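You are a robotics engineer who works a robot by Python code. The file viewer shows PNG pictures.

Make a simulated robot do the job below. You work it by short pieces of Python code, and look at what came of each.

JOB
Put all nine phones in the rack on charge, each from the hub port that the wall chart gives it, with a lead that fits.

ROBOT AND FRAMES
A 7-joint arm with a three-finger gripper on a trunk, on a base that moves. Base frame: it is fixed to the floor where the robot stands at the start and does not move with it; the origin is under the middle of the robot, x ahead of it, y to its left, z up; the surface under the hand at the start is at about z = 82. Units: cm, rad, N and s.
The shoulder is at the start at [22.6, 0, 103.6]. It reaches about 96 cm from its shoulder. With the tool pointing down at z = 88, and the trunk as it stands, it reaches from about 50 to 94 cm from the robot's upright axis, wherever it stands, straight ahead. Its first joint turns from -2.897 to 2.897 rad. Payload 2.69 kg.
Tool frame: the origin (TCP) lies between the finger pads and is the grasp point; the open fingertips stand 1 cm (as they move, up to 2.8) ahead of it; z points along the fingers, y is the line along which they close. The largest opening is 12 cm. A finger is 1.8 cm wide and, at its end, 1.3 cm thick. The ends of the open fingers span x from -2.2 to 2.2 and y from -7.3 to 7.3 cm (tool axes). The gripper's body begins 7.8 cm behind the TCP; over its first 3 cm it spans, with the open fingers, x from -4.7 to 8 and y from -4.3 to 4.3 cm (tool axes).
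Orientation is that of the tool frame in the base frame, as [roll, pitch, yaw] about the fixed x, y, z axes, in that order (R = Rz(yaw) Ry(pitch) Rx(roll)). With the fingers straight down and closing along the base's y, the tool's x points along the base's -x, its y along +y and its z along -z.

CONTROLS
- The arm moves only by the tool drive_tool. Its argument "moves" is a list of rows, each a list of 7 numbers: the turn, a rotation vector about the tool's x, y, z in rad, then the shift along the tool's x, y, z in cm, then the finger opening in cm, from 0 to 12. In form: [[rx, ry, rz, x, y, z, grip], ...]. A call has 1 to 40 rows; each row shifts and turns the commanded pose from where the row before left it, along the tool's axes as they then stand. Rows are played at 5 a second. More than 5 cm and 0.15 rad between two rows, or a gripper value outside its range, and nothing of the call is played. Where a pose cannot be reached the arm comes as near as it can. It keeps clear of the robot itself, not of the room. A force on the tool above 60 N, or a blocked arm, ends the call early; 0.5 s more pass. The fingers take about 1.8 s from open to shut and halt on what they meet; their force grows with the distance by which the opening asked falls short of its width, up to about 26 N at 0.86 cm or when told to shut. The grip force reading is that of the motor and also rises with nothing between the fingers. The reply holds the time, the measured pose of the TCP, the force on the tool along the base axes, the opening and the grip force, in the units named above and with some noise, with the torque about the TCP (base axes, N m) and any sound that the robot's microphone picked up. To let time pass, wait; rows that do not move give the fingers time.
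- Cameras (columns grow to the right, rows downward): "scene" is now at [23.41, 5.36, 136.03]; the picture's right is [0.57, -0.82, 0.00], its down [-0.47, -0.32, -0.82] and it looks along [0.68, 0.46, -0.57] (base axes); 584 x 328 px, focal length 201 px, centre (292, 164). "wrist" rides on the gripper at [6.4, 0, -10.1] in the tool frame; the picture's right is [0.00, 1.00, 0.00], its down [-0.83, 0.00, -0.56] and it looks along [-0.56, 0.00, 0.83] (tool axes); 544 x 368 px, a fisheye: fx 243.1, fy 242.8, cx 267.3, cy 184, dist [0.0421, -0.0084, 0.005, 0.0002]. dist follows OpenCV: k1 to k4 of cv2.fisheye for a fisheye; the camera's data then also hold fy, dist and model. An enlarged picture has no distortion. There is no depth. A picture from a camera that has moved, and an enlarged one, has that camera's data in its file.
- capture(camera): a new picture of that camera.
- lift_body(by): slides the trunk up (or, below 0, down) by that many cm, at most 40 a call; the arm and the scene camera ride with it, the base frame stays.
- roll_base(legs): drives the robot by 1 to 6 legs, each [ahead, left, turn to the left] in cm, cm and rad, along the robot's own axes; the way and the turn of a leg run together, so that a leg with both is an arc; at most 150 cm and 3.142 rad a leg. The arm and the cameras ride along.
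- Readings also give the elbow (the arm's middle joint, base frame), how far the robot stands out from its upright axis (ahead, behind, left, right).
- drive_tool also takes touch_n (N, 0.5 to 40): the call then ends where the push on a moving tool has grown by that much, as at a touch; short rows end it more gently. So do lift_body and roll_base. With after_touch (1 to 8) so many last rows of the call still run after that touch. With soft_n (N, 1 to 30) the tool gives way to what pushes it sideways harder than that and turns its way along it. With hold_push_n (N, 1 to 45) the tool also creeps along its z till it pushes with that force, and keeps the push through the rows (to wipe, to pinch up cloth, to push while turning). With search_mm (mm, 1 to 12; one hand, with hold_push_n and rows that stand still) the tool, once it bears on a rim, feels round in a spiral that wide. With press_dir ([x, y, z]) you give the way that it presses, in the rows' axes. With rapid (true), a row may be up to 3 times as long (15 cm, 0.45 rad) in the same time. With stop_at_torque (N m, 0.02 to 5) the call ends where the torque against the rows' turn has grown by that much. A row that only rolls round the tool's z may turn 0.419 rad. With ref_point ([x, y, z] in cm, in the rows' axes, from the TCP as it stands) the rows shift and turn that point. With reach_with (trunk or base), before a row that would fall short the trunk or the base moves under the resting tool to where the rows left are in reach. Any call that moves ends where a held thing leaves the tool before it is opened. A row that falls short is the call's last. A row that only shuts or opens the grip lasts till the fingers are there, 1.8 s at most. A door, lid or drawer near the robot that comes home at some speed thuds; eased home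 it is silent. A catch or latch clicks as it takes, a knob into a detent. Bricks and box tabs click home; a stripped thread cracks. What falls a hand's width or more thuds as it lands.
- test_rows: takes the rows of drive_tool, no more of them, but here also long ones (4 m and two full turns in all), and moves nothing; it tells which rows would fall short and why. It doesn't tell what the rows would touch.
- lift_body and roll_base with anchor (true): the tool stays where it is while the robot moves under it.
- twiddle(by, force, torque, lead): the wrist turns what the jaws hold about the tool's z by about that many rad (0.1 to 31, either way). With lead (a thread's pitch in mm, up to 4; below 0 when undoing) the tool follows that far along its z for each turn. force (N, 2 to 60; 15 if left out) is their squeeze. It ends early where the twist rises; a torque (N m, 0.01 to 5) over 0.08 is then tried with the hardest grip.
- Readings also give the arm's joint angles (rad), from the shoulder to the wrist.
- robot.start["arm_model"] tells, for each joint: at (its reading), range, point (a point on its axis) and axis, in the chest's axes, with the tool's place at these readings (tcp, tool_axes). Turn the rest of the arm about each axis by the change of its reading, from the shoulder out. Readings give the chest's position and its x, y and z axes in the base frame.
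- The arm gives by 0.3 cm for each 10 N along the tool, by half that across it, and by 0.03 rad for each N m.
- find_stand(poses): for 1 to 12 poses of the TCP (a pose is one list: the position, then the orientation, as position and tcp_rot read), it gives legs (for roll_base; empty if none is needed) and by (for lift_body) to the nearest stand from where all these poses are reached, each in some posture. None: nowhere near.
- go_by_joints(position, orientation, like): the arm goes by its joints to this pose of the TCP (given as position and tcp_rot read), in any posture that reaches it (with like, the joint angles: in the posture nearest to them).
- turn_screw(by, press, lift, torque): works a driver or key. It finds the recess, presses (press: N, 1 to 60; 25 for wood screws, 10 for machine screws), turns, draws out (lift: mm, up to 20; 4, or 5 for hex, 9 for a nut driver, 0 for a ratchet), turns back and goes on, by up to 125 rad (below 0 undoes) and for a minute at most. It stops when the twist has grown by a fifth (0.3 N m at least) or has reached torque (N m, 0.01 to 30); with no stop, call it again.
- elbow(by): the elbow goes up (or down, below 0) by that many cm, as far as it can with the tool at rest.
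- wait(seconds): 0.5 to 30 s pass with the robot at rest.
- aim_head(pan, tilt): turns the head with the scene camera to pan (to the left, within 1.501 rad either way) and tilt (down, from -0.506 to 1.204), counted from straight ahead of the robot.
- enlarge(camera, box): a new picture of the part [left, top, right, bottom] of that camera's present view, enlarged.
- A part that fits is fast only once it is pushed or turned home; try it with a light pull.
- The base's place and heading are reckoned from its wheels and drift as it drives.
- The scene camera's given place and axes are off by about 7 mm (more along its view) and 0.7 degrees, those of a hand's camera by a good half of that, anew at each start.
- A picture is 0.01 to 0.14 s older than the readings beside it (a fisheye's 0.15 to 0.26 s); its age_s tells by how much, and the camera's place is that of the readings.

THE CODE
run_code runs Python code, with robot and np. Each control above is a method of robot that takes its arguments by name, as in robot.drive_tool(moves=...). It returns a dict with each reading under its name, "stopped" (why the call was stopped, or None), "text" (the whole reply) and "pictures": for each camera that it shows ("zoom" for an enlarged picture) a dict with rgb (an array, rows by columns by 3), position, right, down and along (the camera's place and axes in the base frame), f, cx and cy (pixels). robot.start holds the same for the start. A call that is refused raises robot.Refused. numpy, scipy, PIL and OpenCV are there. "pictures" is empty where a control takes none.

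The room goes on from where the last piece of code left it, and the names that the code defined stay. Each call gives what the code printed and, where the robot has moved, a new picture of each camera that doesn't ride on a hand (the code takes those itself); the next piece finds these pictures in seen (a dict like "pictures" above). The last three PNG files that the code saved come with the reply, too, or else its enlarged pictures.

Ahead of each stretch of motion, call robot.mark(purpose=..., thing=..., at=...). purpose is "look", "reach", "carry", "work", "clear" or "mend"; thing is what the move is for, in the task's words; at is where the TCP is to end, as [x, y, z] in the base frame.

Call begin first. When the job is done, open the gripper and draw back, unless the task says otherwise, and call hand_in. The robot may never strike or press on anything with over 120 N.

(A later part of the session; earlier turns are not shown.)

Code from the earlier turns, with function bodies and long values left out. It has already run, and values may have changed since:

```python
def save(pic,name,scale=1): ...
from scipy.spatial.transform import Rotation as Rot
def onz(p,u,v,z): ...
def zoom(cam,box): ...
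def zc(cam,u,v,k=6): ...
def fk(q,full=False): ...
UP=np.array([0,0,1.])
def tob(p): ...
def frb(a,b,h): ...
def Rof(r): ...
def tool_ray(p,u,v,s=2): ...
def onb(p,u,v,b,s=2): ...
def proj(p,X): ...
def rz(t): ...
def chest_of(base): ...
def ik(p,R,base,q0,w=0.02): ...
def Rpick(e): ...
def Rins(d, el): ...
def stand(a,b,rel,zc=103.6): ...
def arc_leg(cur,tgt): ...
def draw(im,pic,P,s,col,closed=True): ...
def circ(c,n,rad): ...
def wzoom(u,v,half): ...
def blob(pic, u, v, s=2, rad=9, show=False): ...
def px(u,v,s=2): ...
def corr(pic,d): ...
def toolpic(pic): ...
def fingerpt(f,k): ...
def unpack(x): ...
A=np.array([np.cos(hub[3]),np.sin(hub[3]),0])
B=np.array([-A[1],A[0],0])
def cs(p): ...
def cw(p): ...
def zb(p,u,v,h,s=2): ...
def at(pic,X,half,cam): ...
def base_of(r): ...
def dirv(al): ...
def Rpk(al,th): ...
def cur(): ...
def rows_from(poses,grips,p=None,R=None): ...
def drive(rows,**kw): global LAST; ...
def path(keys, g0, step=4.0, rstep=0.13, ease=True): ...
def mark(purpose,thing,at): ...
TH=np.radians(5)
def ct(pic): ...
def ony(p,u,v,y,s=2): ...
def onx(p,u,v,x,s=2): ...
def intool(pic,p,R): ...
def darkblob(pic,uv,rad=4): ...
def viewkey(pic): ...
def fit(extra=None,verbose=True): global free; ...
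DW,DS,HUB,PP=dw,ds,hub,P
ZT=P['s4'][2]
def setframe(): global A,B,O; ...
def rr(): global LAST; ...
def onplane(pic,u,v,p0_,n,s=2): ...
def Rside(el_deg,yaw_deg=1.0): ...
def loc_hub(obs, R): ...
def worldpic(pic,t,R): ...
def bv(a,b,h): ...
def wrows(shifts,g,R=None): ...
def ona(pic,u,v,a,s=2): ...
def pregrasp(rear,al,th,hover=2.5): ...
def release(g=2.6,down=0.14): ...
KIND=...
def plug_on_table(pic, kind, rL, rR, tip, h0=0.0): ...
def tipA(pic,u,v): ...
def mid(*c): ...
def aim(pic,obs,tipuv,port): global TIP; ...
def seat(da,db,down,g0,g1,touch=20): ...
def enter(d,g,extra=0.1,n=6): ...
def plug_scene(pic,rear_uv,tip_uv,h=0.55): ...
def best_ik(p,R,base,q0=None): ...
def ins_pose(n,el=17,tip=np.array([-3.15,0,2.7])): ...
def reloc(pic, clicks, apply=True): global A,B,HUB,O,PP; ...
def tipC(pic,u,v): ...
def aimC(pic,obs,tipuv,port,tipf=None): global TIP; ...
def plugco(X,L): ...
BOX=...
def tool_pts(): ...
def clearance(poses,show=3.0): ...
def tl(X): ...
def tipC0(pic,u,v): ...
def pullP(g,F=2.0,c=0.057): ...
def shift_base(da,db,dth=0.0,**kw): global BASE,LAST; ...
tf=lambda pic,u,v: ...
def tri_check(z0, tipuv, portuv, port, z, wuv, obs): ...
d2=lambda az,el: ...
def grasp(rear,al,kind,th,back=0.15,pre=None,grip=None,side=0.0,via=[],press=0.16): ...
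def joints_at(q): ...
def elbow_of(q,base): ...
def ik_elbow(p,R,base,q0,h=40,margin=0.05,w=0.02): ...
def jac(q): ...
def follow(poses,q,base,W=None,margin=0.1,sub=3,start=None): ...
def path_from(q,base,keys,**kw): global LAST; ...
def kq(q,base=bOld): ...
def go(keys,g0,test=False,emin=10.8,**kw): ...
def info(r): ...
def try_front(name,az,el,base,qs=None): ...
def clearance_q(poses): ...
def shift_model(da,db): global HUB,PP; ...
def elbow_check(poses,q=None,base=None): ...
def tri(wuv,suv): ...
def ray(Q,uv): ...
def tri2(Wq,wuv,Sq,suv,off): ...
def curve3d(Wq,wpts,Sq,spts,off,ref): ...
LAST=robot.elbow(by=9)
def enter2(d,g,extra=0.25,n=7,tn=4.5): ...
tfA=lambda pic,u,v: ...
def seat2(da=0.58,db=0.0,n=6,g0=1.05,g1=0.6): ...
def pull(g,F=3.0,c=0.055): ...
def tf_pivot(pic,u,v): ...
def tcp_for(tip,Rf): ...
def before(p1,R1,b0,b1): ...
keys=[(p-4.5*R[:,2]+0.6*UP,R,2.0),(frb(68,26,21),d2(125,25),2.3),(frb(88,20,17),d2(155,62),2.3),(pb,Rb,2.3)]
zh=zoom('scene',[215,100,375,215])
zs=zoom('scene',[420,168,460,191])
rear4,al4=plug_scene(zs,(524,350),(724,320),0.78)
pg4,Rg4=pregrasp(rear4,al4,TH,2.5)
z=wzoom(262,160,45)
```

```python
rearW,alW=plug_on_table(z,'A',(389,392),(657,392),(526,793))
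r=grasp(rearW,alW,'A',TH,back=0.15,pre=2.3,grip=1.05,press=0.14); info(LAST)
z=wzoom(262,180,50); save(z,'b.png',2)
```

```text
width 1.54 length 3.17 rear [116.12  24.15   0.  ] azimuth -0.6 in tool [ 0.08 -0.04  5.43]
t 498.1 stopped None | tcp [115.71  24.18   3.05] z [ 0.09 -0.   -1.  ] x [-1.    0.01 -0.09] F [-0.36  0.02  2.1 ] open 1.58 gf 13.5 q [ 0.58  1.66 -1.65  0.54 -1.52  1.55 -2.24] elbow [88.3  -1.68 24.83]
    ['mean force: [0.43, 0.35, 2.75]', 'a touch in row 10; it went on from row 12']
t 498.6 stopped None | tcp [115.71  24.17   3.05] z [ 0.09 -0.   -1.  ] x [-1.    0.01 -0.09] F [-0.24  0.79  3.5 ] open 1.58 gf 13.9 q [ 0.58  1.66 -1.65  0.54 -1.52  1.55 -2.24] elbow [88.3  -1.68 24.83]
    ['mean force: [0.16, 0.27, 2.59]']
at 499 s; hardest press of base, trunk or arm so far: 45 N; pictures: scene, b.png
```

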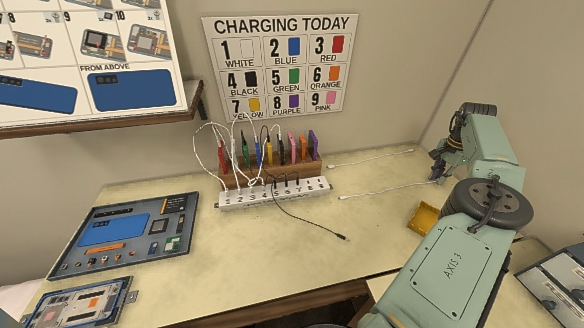

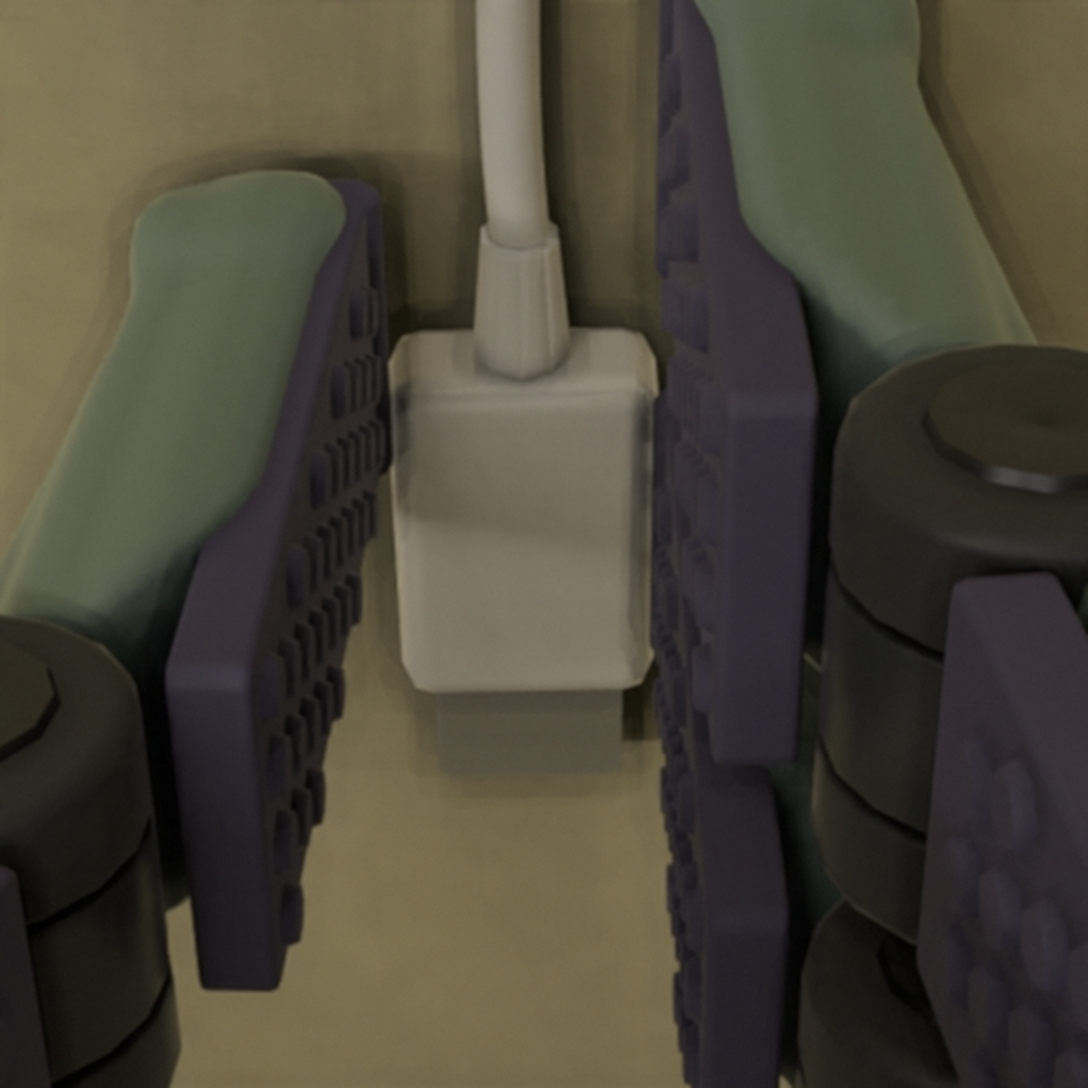

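```python
TIP=tipA(z,531,771); print(TIP)
p,R=cur(); G=1.05
Rf=Rside(17,0.3)
hov=PP['h8']+1.2*UP-Rf@TIP; print(tob(hov))
k1=[(p+bv(-1.5,-0.3,4.0),d2(178,90),G),(frb(105,21,24),d2(165,68),G),(frb(95,16,38),d2(152,50),G)]
rows=go(k1,G,test=True,step=3.2,rstep=0.1)
P1,_=path(k1,G,step=3.2,rstep=0.1)
k2=[(frb(90,18.5,30),d2(152,46),G),(frb(80,25,19),d2(160,34),G),(hov+bv(1.5,-0.8,2.5),d2(177,20),G),(hov,Rf,G)]
P2=[(k[0],k[1]) for k in k2]
elbow_check(P1+P2); clearance(P2)
```

```text
[-3.24  0.01  2.88]
[71.13 30.98  8.56]
clearance {'table': (1.7, 0)} of 15
 elbow min h 25.4 (row 0) max a 88 end [ 86.86 -15.46  40.13] q [ 0.98  2.09 -1.43  0.89 -0.46  1.97 -1.38] min limit gap [1.88 0.07 0.1  0.17 1.36 0.   0.7 ] err 0.16
 elbow min h 25.4 (row 0) max a 88 end [ 87.02 -15.42  39.86] q [ 0.98  2.08 -1.4   0.89 -0.48  1.98 -1.37] min limit gap [1.88 0.08 0.39 0.13 1.36 0.   0.68] err 0.19
15 rows; test: every row is in reach
 elbow min h 17.5 (row 18) max a 91 end [89.54 -5.02 17.52] q [ 0.68  1.46 -1.59  1.3  -0.4   1.57 -1.62] min limit gap [1.74 0.07 0.1  0.17 1.36 0.   0.7 ] err 0.88
 elbow min h 17.1 (row 18) max a 91 end [89.49 -5.04 17.07] q [ 0.68  1.44 -1.57  1.3  -0.42  1.57 -1.61] min limit gap [1.75 0.08 0.39 0.13 1.36 0.   0.68] err 0.88
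clearance {'rack': (1.7, 3), 'phones': (2.6, 3), 'hub': (2.2, 3)} of 4
at 499 s; hardest press of base, trunk or arm so far: 45 N; pictures: scene
```

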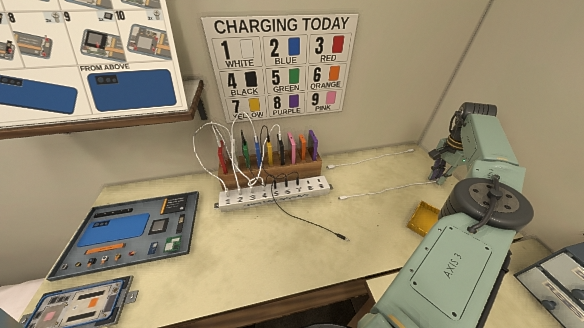

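```python
k1=[(p+bv(-1.5,-0.3,4.0),d2(175,88),G),(frb(105,20.5,23),d2(153,68),G),(frb(94.5,15.5,37.5),d2(143,50),G)]
mark('carry','big plug of the white lead to hub port 8',hov)
go(k1,G,step=3.0,rstep=0.1,emin=14); LAST=robot.wait(seconds=1.0)
zs=zoom('scene',[300,60,480,240]); save(zs,'a.png',2)
w=robot.capture(camera='wrist')['pictures']['wrist']; save(w,'c.png',2)
```

```text
clearance {'table': (1.6, 0)} of 16
 elbow min h 25.2 (row 0) max a 89 end [ 88.74 -18.7   36.54] q [ 1.07  1.95 -1.15  1.07 -0.66  1.89 -1.11] min limit gap [1.79 0.2  0.15 0.12 1.36 0.01 0.68] err 1.47
 elbow min h 25.2 (row 0) max a 89 end [ 88.56 -18.86  36.93] q [ 1.08  1.97 -1.17  1.07 -0.64  1.88 -1.12] min limit gap [1.79 0.2  0.31 0.12 0.81 0.04 0.68] err 1.50
16 rows; test: every row is in reach
t 502.2 stopped None | tcp [94.31 15.27 37.48] z [-0.52  0.38 -0.77] x [-0.61  0.46  0.64] F [ 0.58 -0.58 -0.4 ] open 1.58 gf 13.1 q [ 1.06  1.92 -1.09  1.09 -0.71  1.91 -1.07] elbow [ 89.4  -18.41  35.44]
at 504 s; hardest press of base, trunk or arm so far: 45 N; pictures: scene, a.png, c.png
```

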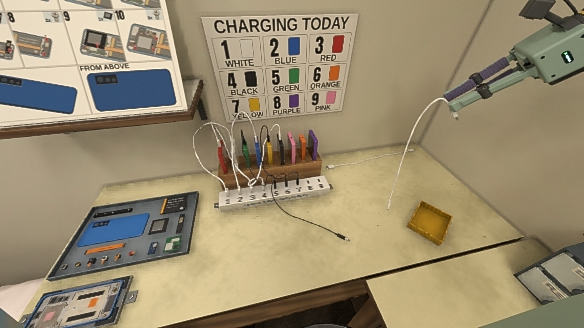

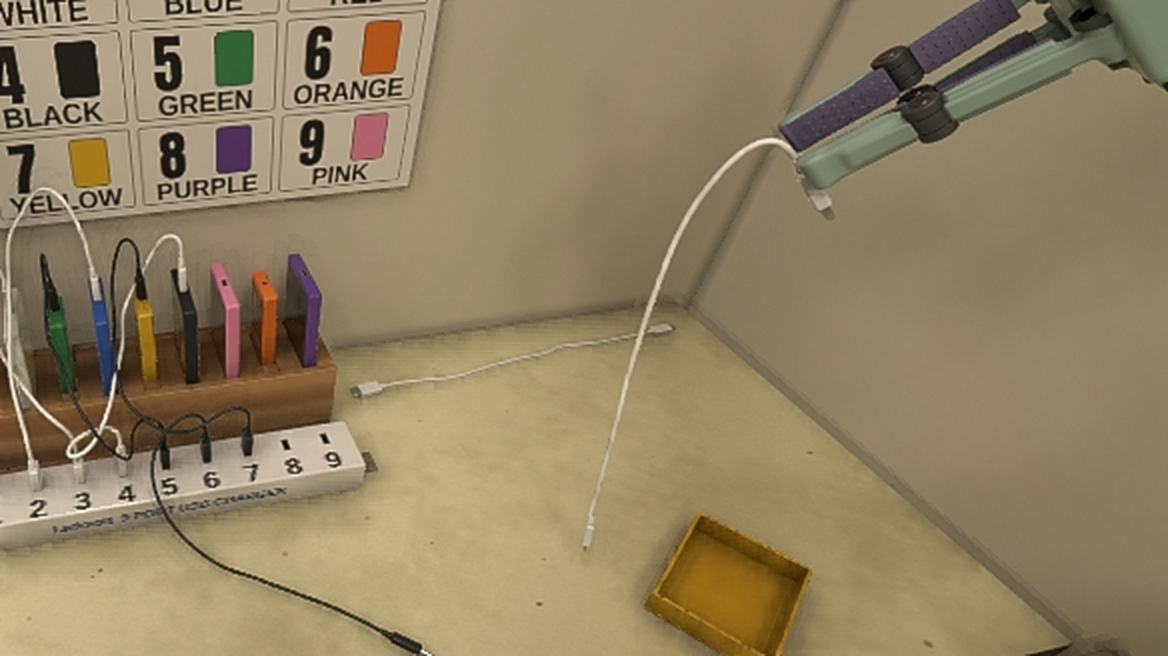

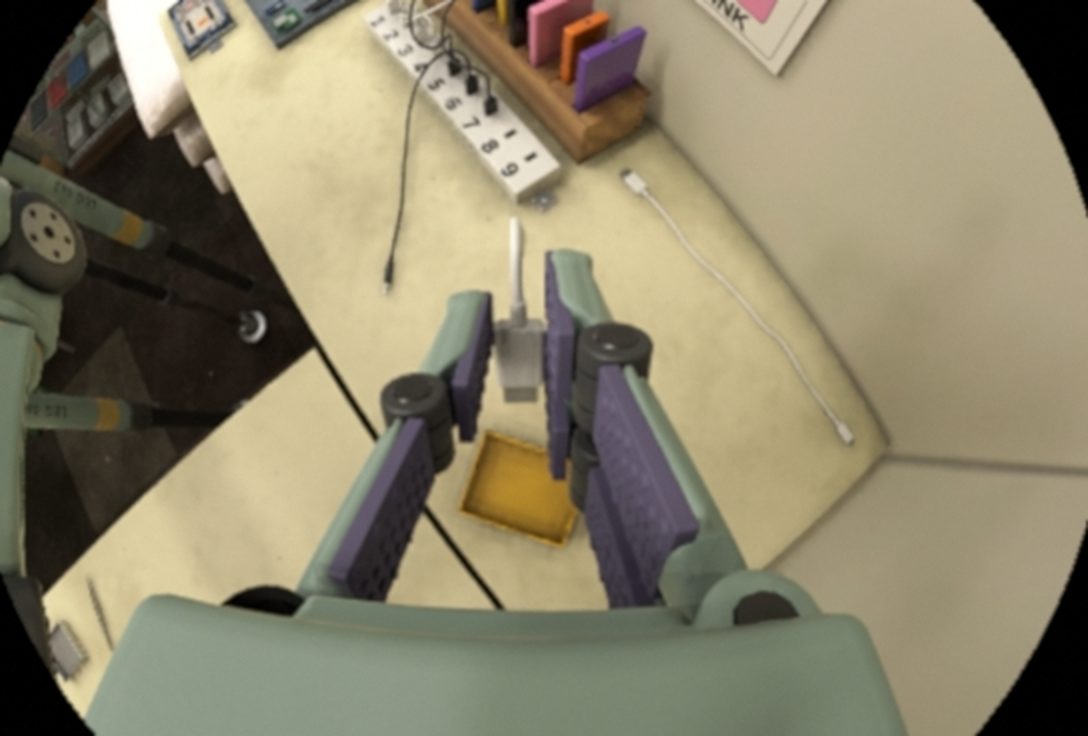

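```python
p,R=cur(); Sq=cs(zs)
for uv in [(586,549),(590,520),(610,440),(640,340),(690,210),(760,143)]:
    o,dv=ray(Sq,*px(*uv)); n_=R[:,1]; X=o+dv*((p-o)@n_)/(dv@n_); print(uv,tob(X))
zc_=zoom('scene',[378,195,402,215]); save(zc_,'a.png',2)
```

```text
(586, 549) [92.48 16.59 -0.19]
(590, 520) [91.86 17.06  3.42]
(610, 440) [90.79 17.89 12.48]
(640, 340) [89.92 18.56 21.83]
(690, 210) [89.47 18.91 31.53]
(760, 143) [90.92 17.85 36.01]
at 506 s; hardest press of base, trunk or arm so far: 45 N; pictures: a.png
```

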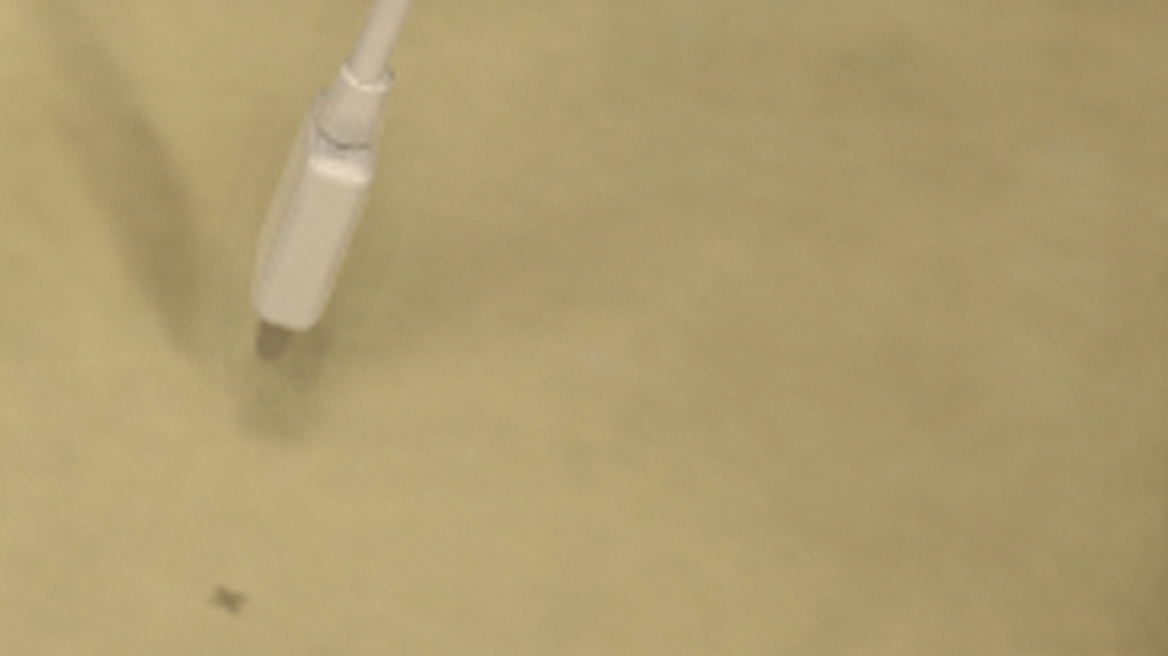

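```python
k2=[(frb(91,17.7,33.5),d2(144,49),G),(frb(84.5,22.2,24),d2(148,42),G),(frb(77,27.3,15),d2(163,29),G),(hov+bv(1.0,-0.5,1.8),d2(177,19),G),(hov,Rf,G)]
rows=go(k2,G,step=2.6,rstep=0.1,test=True)
```

```text
clearance {'rack': (1.7, 17), 'phones': (2.6, 17), 'hub': (2.2, 17)} of 18
 elbow min h 11.3 (row 17) max a 92 end [88.05 -4.64 11.29] q [ 0.66  1.25 -1.31  1.3  -0.67  1.67 -1.44] min limit gap [1.77 0.26 1.25 0.99 2.11 0.12 1.56] err 0.00
 elbow min h 11.3 (row 17) max a 92 end [88.05 -4.64 11.28] q [ 0.66  1.25 -1.31  1.3  -0.67  1.67 -1.44] min limit gap [1.77 0.26 1.25 0.99 2.11 0.12 1.56] err 0.01
18 rows; test: every row is in reach
at 507 s; hardest press of base, trunk or arm so far: 45 N; pictures: scene
```

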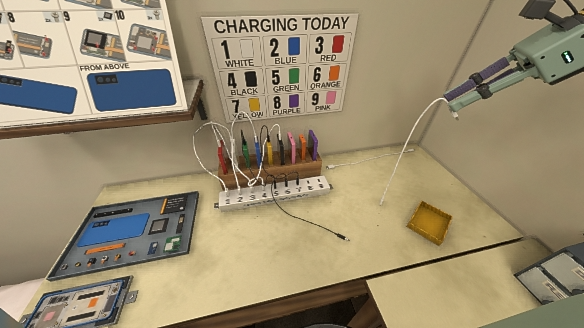

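```python
LAST=robot.elbow(by=5.5); info(LAST)
rows=go(k2,G,step=2.6,rstep=0.1,test=True)
for i in range(3):
    zc_=zoom('scene',[368,190,402,215]); 
save(zc_,'a.png',1)
```

```text
t 507.5 stopped None | tcp [94.28 15.29 37.43] z [-0.52  0.39 -0.76] x [-0.61  0.46  0.65] F [-0.26  1.01  0.3 ] open 0.99 gf 0.0 q [ 1.14  2.13 -1.42  1.09 -0.4   1.79 -1.27] elbow [ 86.3  -20.32  41.1 ]
    ['heard: thud']
clearance {'rack': (1.7, 17), 'phones': (2.6, 17), 'hub': (2.2, 17)} of 18
 elbow min h 18.1 (row 17) max a 92 end [89.6  -4.99 18.11] q [ 0.68  1.47 -1.61  1.3  -0.38  1.56 -1.64] min limit gap [1.68 0.04 0.95 0.99 2.45 0.25 1.37] err 0.01
 elbow min h 18.1 (row 17) max a 92 end [89.6  -4.99 18.11] q [ 0.68  1.47 -1.61  1.3  -0.38  1.56 -1.64] min limit gap [1.68 0.04 0.95 0.99 2.45 0.25 1.37] err 0.01
18 rows; test: every row is in reach
at 508 s; hardest press of base, trunk or arm so far: 45 N; pictures: scene, a.png
```

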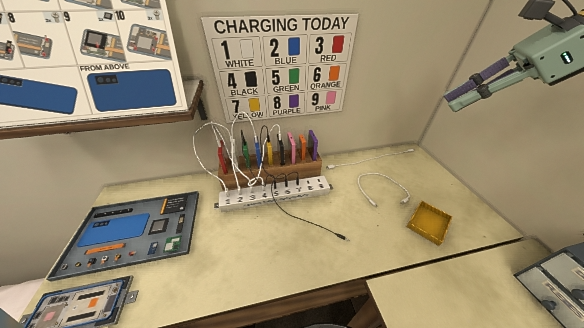

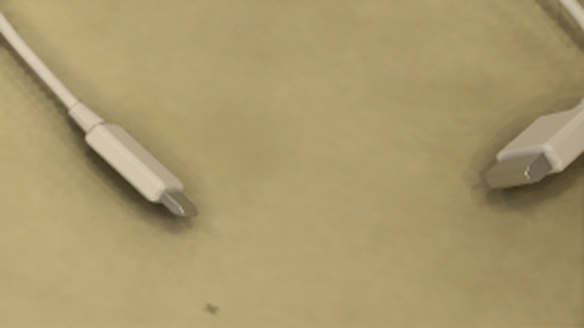

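```python
print(LAST['text'])
zs=zoom('scene',[345,160,435,220]); save(zs,'a.png',2)
zA=zoom('scene',[392,190,418,207]); save(zA,'b.png',2)
w=zoom('wrist',[200,110,340,250]); save(w,'c.png',2)
```

```text
time: 507.5
position: [101.28, 29.5, 119.54]
tcp_rot: [-3.139, -0.702, 1.956]
wrist_force: [0.3, 1.0, 0.3]
torque: [-0.06, -0.04, 0.0]
opening: 0.99
grip_force: 0.0
joint angles: [1.141, 2.126, -1.422, 1.094, -0.396, 1.794, -1.271]
elbow: [76.09, 3.09, 123.21]
trunk travel left (down, up): [-61.6, -0.3]
robot x, y, heading: [30.47, 12.98, 0.389]
stands out: [76.2, 30.6, 30.6, 34.3]
chest position: [42.24, 17.64, 103.83]
chest axes: [[0.9255, 0.3787, 0.0002], [-0.3787, 0.9255, -0.0001], [-0.0002, 0.0, 1.0]]
head pan, tilt: [0.421, 0.723]
heard: thud
hardest press of base, trunk or arm so far: 45 N
stops so far: 1
at 509 s; hardest press of base, trunk or arm so far: 45 N; pictures: a.png, b.png, c.png
```

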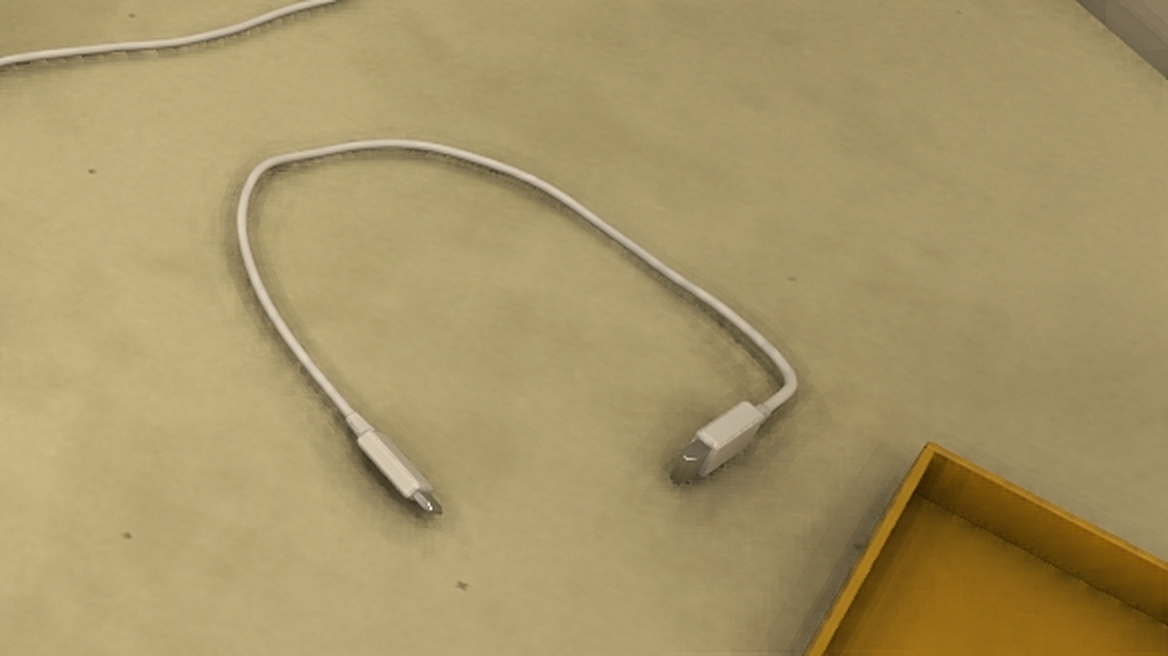

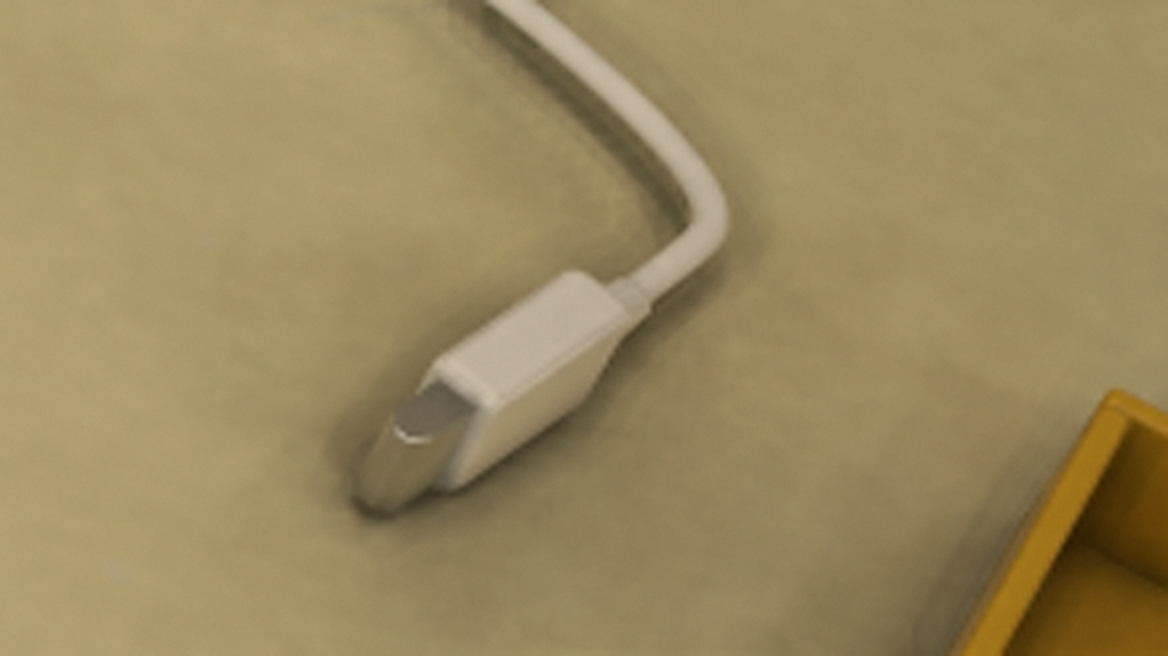

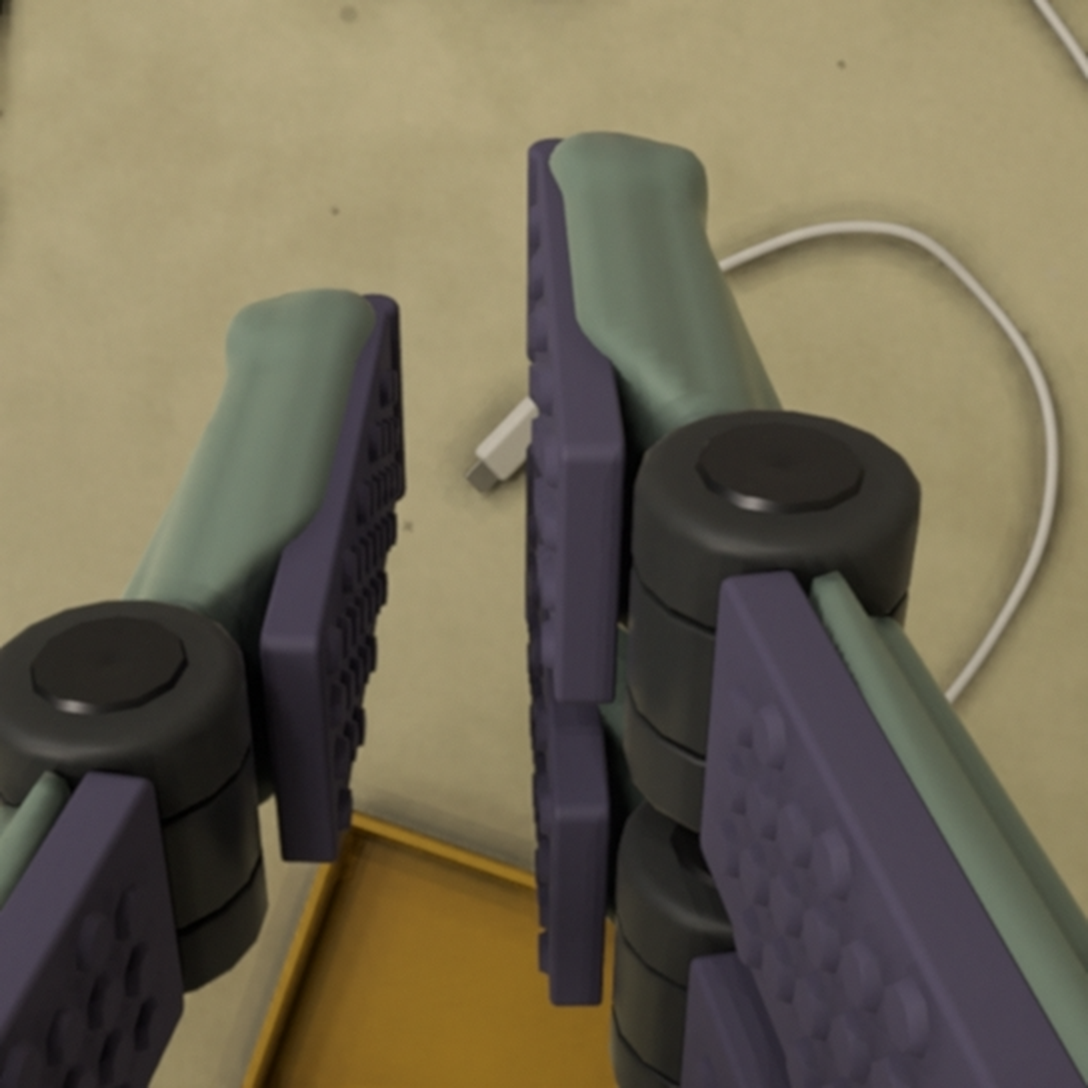

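```python
Sq=cs(zA)
r1=zb(Sq,600,292,1.6); f1=zb(Sq,465,382,1.6); t1=zb(Sq,410,428,1.4); print(r1,f1,t1,np.degrees(np.arctan2(*(f1-r1)[1::-1])),np.linalg.norm(f1-r1))
Sq=cs(zs); print('C',zb(Sq,365,432,1.2),zb(Sq,415,487,1.2),'tray',zb(Sq,930,443,2.6),zb(Sq,808,655,2.6),zb(Sq,1168,575,2.6))
print('cable',[np.round(zb(Sq,*uv,0.2)[:2],1) for uv in [(790,385),(740,320),(640,250),(530,178),(390,143),(262,168),(243,230),(290,340)]])
def sols(p,R,base,n=40,hs=(15,25,35,45),seed=0):
    rng=np.random.default_rng(seed); out=[]
    for h in hs:
        for i in range(n//len(hs)):
            q0=np.array([rng.uniform(0.3,1.6),rng.uniform(1.2,2.0),rng.uniform(-2,-1),rng.uniform(1,2.4),rng.uniform(-2.8,2.8),rng.uniform(-1.5,1.5),rng.uniform(-2.8,2.8)])
            q,e_,E=ik_elbow(p,R,base,q0,h=h,margin=0.08,w=0.05)
            if e_<0.03 and not any(np.abs(q-o[0]).max()<0.2 for o in out): out.append((q,E))
    return out
th_=np.radians(18); Rfr=d2(90,18); TIPe=np.array([-3.3,0,2.9])
pt=PP['h9']-1.0*UP-Rfr@TIPe; print(tob(pt))
for st in [(42.5,-35.3,-0.64),(38,-43,-0.55),(33,-45,-0.64)]:
    print(st)
    for q,E in sols(pt,Rfr,stand(*st,103.85)): print('  ',q,E)
```

```text
[98.95 19.12  1.6 ] [96.9 18.4  1.6] [96.17 18.13  1.4 ] -160.56358171277108 2.1733933493954902
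C [87.47 21.12  1.2 ] [87.88 18.96  1.2 ] tray [102.23  16.28   2.6 ] [94.25 10.87  2.6 ] [105.44  10.95   2.6 ]
cable [array([101.9,  20.6]), array([102. ,  23.3]), array([100.7,  26.7]), array([99.1, 30.5]), array([95.3, 33.1]), array([90.4, 32.9]), array([88.4, 30.4]), array([87.7, 25.6])]
[73.1  29.26  6.45]
(42.5, -35.3, -0.64)
   [ 1.02  2.01 -2.06  2.46  2.78  0.71  2.19] [ 89.42 -17.03  35.42]
   [ 1.24  1.4  -1.79  2.46  0.23 -0.67 -1.98] [ 90.68 -24.71  15.  ]
   [ 1.27  1.25 -1.75  2.46 -2.78  0.71  0.93] [ 89.14 -25.32   9.89]
   [ 1.16  1.69 -1.9   2.46 -0.06 -0.64 -1.49] [ 91.64 -22.06  25.  ]
   [ 1.05  0.17 -1.12  2.46  0.62 -1.3   2.92] [ 63.72 -15.   -13.51]
   [ 1.03  1.99 -2.05  2.46 -0.35 -0.71 -0.97] [ 89.59 -17.29  35.  ]
(38, -43, -0.55)
   [ 1.05  1.93 -2.03  2.19  2.78  0.5   2.2 ] [ 84.06 -21.68  33.04]
   [ 1.21  1.4  -1.71  2.19  0.41 -0.52 -2.14] [ 85.13 -27.21  15.  ]
   [ 1.22  1.4  -1.71  2.19 -2.73  0.52  1.01] [ 85.13 -27.21  15.  ]
   [ 1.15  1.69 -1.87  2.19  0.01 -0.46 -1.5 ] [ 85.76 -25.07  25.01]
   [ 0.78  0.36 -0.76  2.19  0.69 -1.19  2.92] [ 63.83 -17.82 -11.03]
   [ 1.02  1.99 -2.08  2.19 -0.44 -0.53 -0.81] [ 83.26 -20.56  35.  ]
   [ 0.95  2.08 -2.16  2.19  2.61  0.58  2.51] [ 81.81 -18.75  37.72]
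(33, -45, -0.64)
   [ 0.93  1.88 -2.01  2.04  2.78  0.39  2.19] [ 81.18 -23.71  31.27]
   [ 1.06  1.39 -1.68  2.04  0.54 -0.45 -2.26] [ 81.95 -28.17  15.  ]
   [ 1.06  1.39 -1.68  2.04 -2.6   0.45  0.88] [ 81.95 -28.18  15.  ]
   [ 1.    1.69 -1.87  2.04  0.03 -0.36 -1.51] [ 82.45 -26.2   25.01]
   [ 1.05  1.52 -1.76  2.04 -2.78  0.39  1.17] [ 82.52 -27.61  19.26]
   [ 0.67  0.48 -0.76  2.04  0.75 -1.11  2.92] [ 63.98 -19.71  -9.05]
   [ 0.86  2.   -2.11  2.04 -0.54 -0.45 -0.66] [ 79.67 -21.64  34.99]
   [ 0.8   2.08 -2.21  2.04  2.5   0.51  2.67] [ 78.15 -19.83  37.6 ]
at 509 s; hardest press of base, trunk or arm so far: 45 N; pictures: none, as the robot has not moved
```

```python
bN=base_of(LAST)
for port in ('h8','h9'):
    for el in (30,35,40):
        Rfr=d2(90,el); TIPe=np.array([-0.65,0,2.35])+2.8*np.array([-np.cos(np.radians(el)),0,np.sin(np.radians(el))])
        pt=PP[port]-1.0*UP-Rfr@TIPe
        out=[]
        for h in (14,18,22,26):
            q,e_,E=ik_elbow(pt,Rfr,bN,np.array([1.1,1.5,-1.7,2.2,-2.4,0.6,0.8]),h=h,margin=0.03,w=0.2); out.append((round(E[2],1),round(q[4],2),round(e_,2)))
        print(port,el,tob(pt),out,q,E)
```

```text
h8 30 [69.32 29.29  6.95] [(np.float64(14.0), np.float64(-2.52), np.float64(0.0)), (np.float64(18.0), np.float64(-2.54), np.float64(0.0)), (np.float64(22.0), np.float64(-2.59), np.float64(0.0)), (np.float64(26.0), np.float64(-2.64), np.float64(0.0))] [ 1.06  1.7  -1.72  2.49 -2.64  0.79  1.32] [ 91.67 -18.59  26.  ]
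h8 35 [69.32 29.45  7.1 ] [(np.float64(14.0), np.float64(-2.37), np.float64(0.0)), (np.float64(18.0), np.float64(-2.38), np.float64(0.0)), (np.float64(22.0), np.float64(-2.4), np.float64(0.0)), (np.float64(26.0), np.float64(-2.43), np.float64(0.0))] [ 1.04  1.7  -1.66  2.46 -2.43  0.84  1.18] [ 91.69 -17.75  26.  ]
h8 40 [69.32 29.62  7.22] [(np.float64(14.0), np.float64(-2.25), np.float64(0.0)), (np.float64(18.0), np.float64(-2.24), np.float64(0.0)), (np.float64(22.0), np.float64(-2.24), np.float64(0.0)), (np.float64(26.0), np.float64(-2.25), np.float64(0.0))] [ 1.01  1.69 -1.6   2.42 -2.25  0.91  1.07] [ 91.69 -16.61  26.  ]
h9 30 [73.1  29.29  6.95] [(np.float64(14.0), np.float64(-2.42), np.float64(0.0)), (np.float64(18.0), np.float64(-2.46), np.float64(0.0)), (np.float64(22.0), np.float64(-2.51), np.float64(0.0)), (np.float64(26.0), np.float64(-2.58), np.float64(0.0))] [ 1.14  1.7  -1.72  2.43 -2.58  0.68  1.21] [ 91.46 -21.4   26.  ]
h9 35 [73.1  29.45  7.1 ] [(np.float64(14.0), np.float64(-2.29), np.float64(0.0)), (np.float64(18.0), np.float64(-2.3), np.float64(0.0)), (np.float64(22.0), np.float64(-2.32), np.float64(0.0)), (np.float64(26.0), np.float64(-2.36), np.float64(0.0))] [ 1.12  1.7  -1.66  2.41 -2.36  0.74  1.06] [ 91.55 -20.47  26.  ]
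h9 40 [73.1  29.62  7.22] [(np.float64(14.0), np.float64(-2.18), np.float64(0.0)), (np.float64(18.0), np.float64(-2.17), np.float64(0.0)), (np.float64(22.0), np.float64(-2.17), np.float64(0.0)), (np.float64(26.0), np.float64(-2.18), np.float64(0.0))] [ 1.08  1.69 -1.6   2.37 -2.18  0.82  0.94] [ 91.64 -19.26  26.  ]
at 509 s; hardest press of base, trunk or arm so far: 45 N; pictures: none, as the robot has not moved
```

```python
KIND['F']={'w':0.8,'t':1.6,'L':2.3,'m':1.0,'mt':1.2,'mw':0.45}
TF=np.radians(19); rearF=np.array([98.95,19.12,0]); alF=np.radians(-160.6)
pgF,RgF=pregrasp(rearF,alF,TF,2.8)
BOX['tray']=((94.0,3,0),(109.5,16.4,2.6))
keys=[(frb(97,18,24),d2(95,72),1.3),(pgF+bv(0,0,5),d2(35,103),1.7),(pgF,RgF,1.7)]
rows=go(keys,1.05,test=True,rstep=0.145)
P1,_=path(keys,1.05,rstep=0.145)
def seg(a,b,n):
    rv=Rot.from_matrix(a[1].T@b[1]).as_rotvec(); return [(a[0]+(b[0]-a[0])*t,a[1]@Rot.from_rotvec(rv*t).as_matrix()) for t in np.arange(1,n+1)/n]
Rfr=d2(90,30)
chain=[(pgF,RgF),(pgF-2.8*UP,RgF),(frb(96,18.5,18),d2(40,82)),(frb(93,16.5,37),d2(60,52)),(frb(83,22,23),d2(66,45)),(frb(74,27.5,13),d2(82,34)),(frb(69.3,29.8,9),Rfr),(frb(69.3,29.3,6.9),Rfr)]
P2=[]
for a_,b_ in zip(chain[:-1],chain[1:]):
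    P2+=seg(a_,b_,6)
o=follow(P1+P2,np.array(LAST['joint angles']),base_of(LAST),margin=np.array([.1,.1,.1,.03,.1,.1,.1]))
for i in range(len(P1)-1,len(o),6): print(o[i][0],o[i][1],round(o[i][2],2))
```

```text
clearance {'table': (2.8, 18), 'tray': (1.3, 18)} of 19
 elbow min h 33.1 (row 18) max a 89 end [89.07 -8.95 33.13] q [ 0.78  1.93 -1.99  1.1  -0.82  1.63  0.77] min limit gap [1.61 0.04 0.57 1.01 1.91 0.26 1.78] err 0.01
 elbow min h 33.1 (row 18) max a 89 end [89.07 -8.95 33.13] q [ 0.78  1.93 -1.99  1.1  -0.82  1.63  0.77] min limit gap [1.61 0.04 0.57 1.01 1.91 0.26 1.78] err 0.01
19 rows; test: every row is in reach
[ 0.78  1.93 -1.99  1.1  -0.82  1.63  0.77] [89.07 -8.95 33.13] 0.0
[ 0.78  1.9  -2.01  1.12 -0.84  1.58  0.77] [89.47 -8.91 31.86] 0.0
[ 1.1   2.06 -1.51  1.64 -1.18  1.5   0.8 ] [ 87.58 -19.21  38.85] 0.0
[ 1.4   2.04 -0.97  1.81 -1.27  1.39  0.54] [ 84.9  -28.66  39.91] 0.0
[ 1.35  1.97 -1.16  2.28 -1.63  1.08  0.96] [ 86.94 -27.65  36.89] 0.0
[ 1.17  1.76 -1.48  2.48 -2.25  0.9   1.17] [ 90.91 -22.09  28.88] 0.0
[ 1.07  1.62 -1.62  2.48 -2.51  0.86  1.17] [ 91.88 -18.72  23.46] 0.0
[ 1.08  1.58 -1.68  2.49 -2.58  0.86  1.17] [ 91.9  -19.18  21.58] 0.0
at 509 s; hardest press of base, trunk or arm so far: 45 N; pictures: scene
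```

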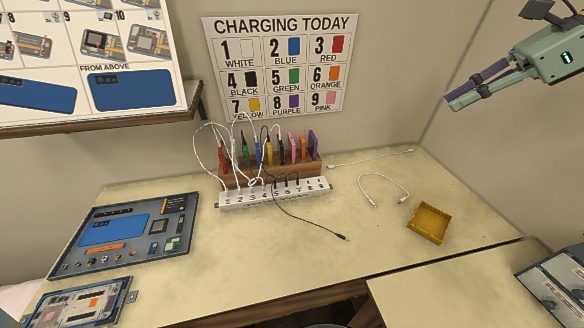

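```python
mark('mend','big plug of the fallen white lead',pgF-2.8*UP)
go(keys,1.05,rstep=0.145,emin=14); rr()
z=wzoom(262,165,50); save(z,'b.png',2)
zs=zoom('scene',[385,180,425,210]); save(zs,'a.png',2)
```

```text
clearance {'table': (2.8, 18), 'tray': (1.3, 18)} of 19
 elbow min h 33.1 (row 18) max a 89 end [89.07 -8.95 33.13] q [ 0.78  1.93 -1.99  1.1  -0.82  1.63  0.77] min limit gap [1.61 0.04 0.57 1.01 1.91 0.26 1.78] err 0.01
 elbow min h 33.1 (row 18) max a 89 end [89.07 -8.95 33.13] q [ 0.78  1.93 -1.99  1.1  -0.82  1.63  0.77] min limit gap [1.61 0.04 0.57 1.01 1.91 0.26 1.78] err 0.01
19 rows; test: every row is in reach
t 513.7 stopped None | tcp [100.25  19.55   6.1 ] z [-0.3  -0.11 -0.95] x [ 0.9   0.31 -0.32] F [ 0.55 -0.14  0.3 ] open 1.67 gf 0.1 q [ 0.82  1.79 -1.74  1.09 -1.05  1.75  0.86] elbow [90.5  -9.92 29.14]
at 514 s; hardest press of base, trunk or arm so far: 45 N; pictures: scene, b.png, a.png
```

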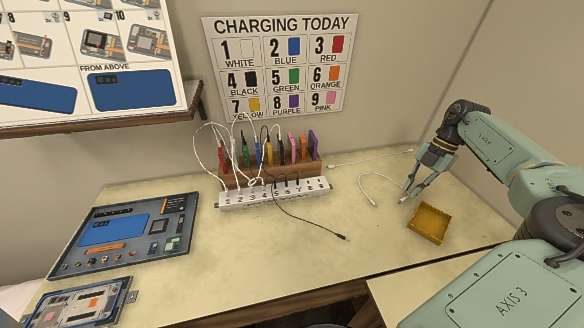

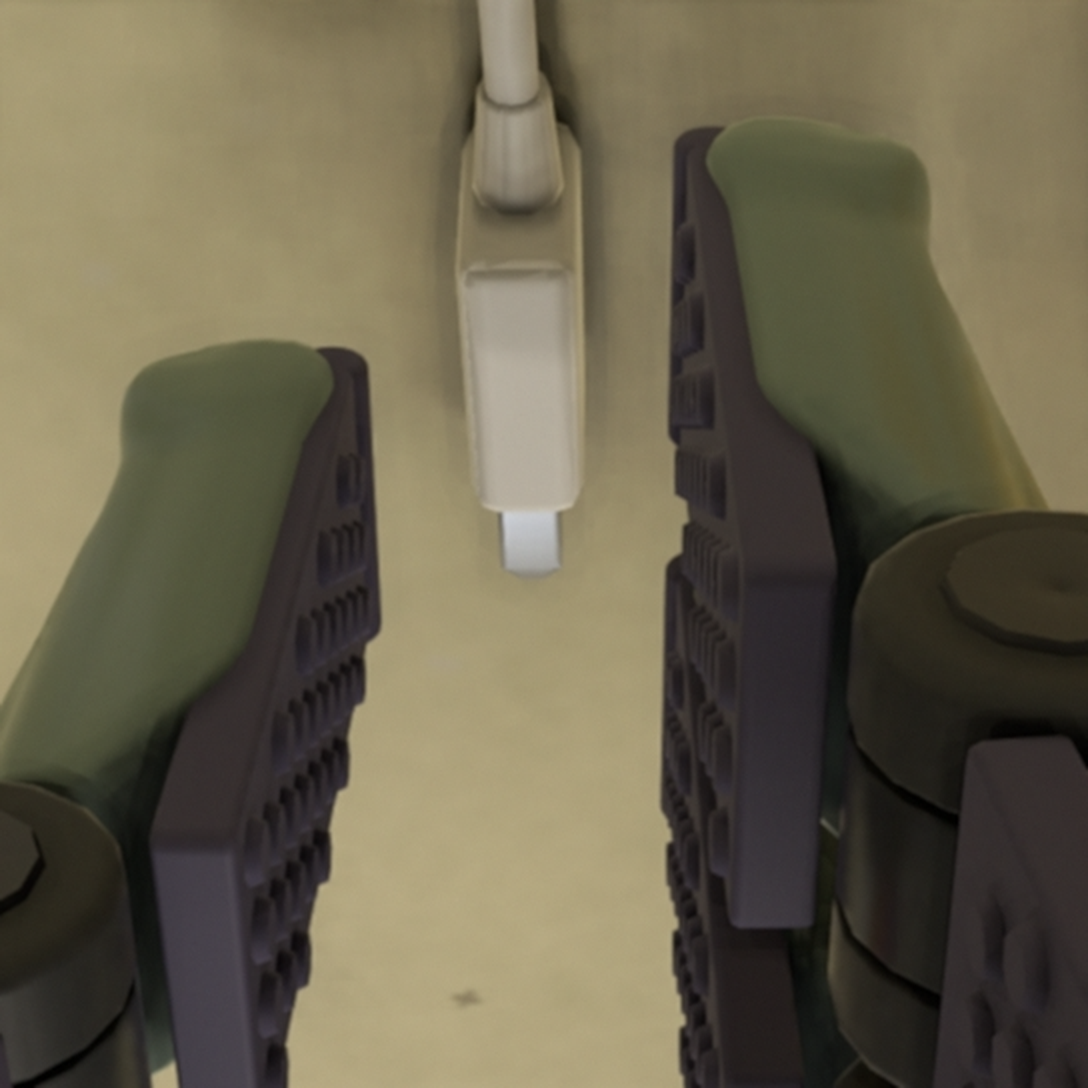

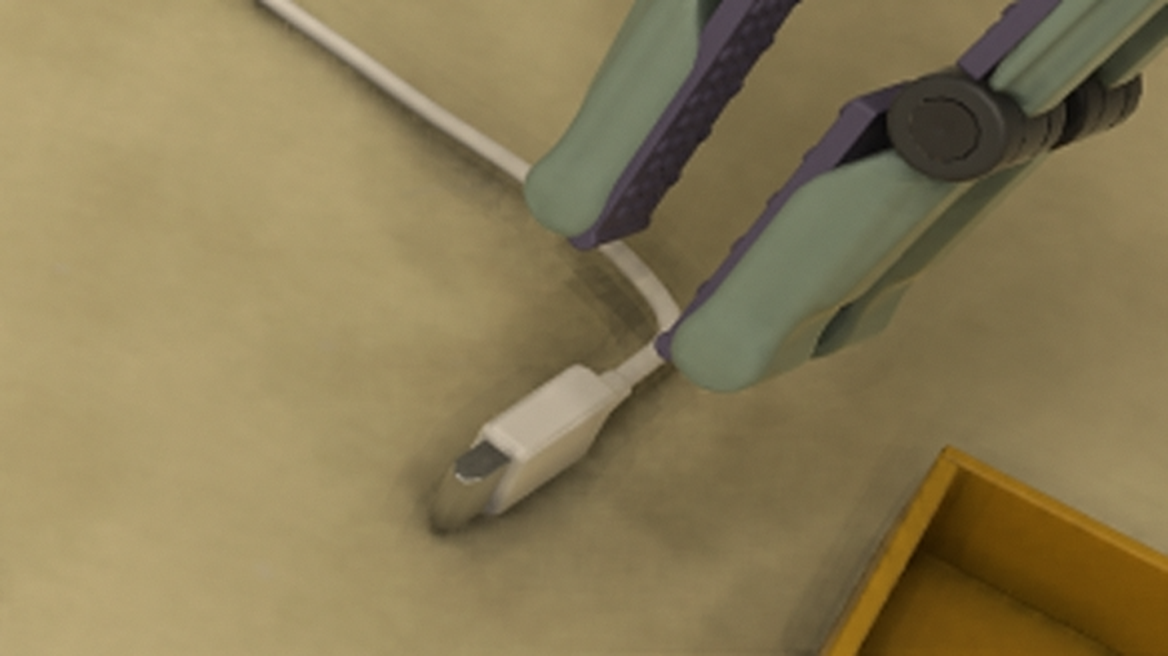

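```python
p,R=cur(); Wq=worldpic(z,p,R)
a1,a2=[onz(Wq,*px(*c),ZT+1.5) for c in ((458,268),(581,266))]; tt=onz(Wq,*px(531,573),ZT+1.38)
m=(a1+a2)/2; ev=tt-m; ev[2]=0; L=np.linalg.norm(ev); ev/=L
rearW=m-0.05*ev; rearW[2]=ZT; alW=np.arctan2(ev@B,ev@A); print(np.linalg.norm(a1-a2),L,tob(rearW),np.degrees(alW))
GF=0.4
r=grasp(rearW,alW,'F',TF,back=0.0,pre=1.55,grip=GF,press=0.14); info(LAST)
z=wzoom(262,180,50); save(z,'b.png',2)
zs=zoom('scene',[385,180,425,210]); save(zs,'a.png',2)
```

```text
0.770245228559467 3.0257443196685196 [99.38 19.32  0.  ] -160.66124927694008
t 518.8 stopped None | tcp [100.1   19.68   3.2 ] z [-0.31 -0.11 -0.94] x [ 0.89  0.31 -0.33] F [ 0.22 -1.15 -0.7 ] open 0.78 gf 10.7 q [ 0.82  1.75 -1.76  1.1  -1.07  1.71  0.85] elbow [90.66 -9.74 27.69]
    ['mean force: [-0.22, -0.07, 0.08]', 'a touch in row 9; it went on from row 12']
t 519.4 stopped None | tcp [100.1   19.68   3.2 ] z [-0.31 -0.11 -0.94] x [ 0.89  0.31 -0.33] F [ 0.34  0.79 -0.2 ] open 0.78 gf 10.5 q [ 0.82  1.75 -1.76  1.1  -1.07  1.71  0.85] elbow [90.66 -9.74 27.69]
    ['mean force: [-0.02, -0.2, -0.19]']
at 519 s; hardest press of base, trunk or arm so far: 45 N; pictures: scene, b.png, a.png
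```

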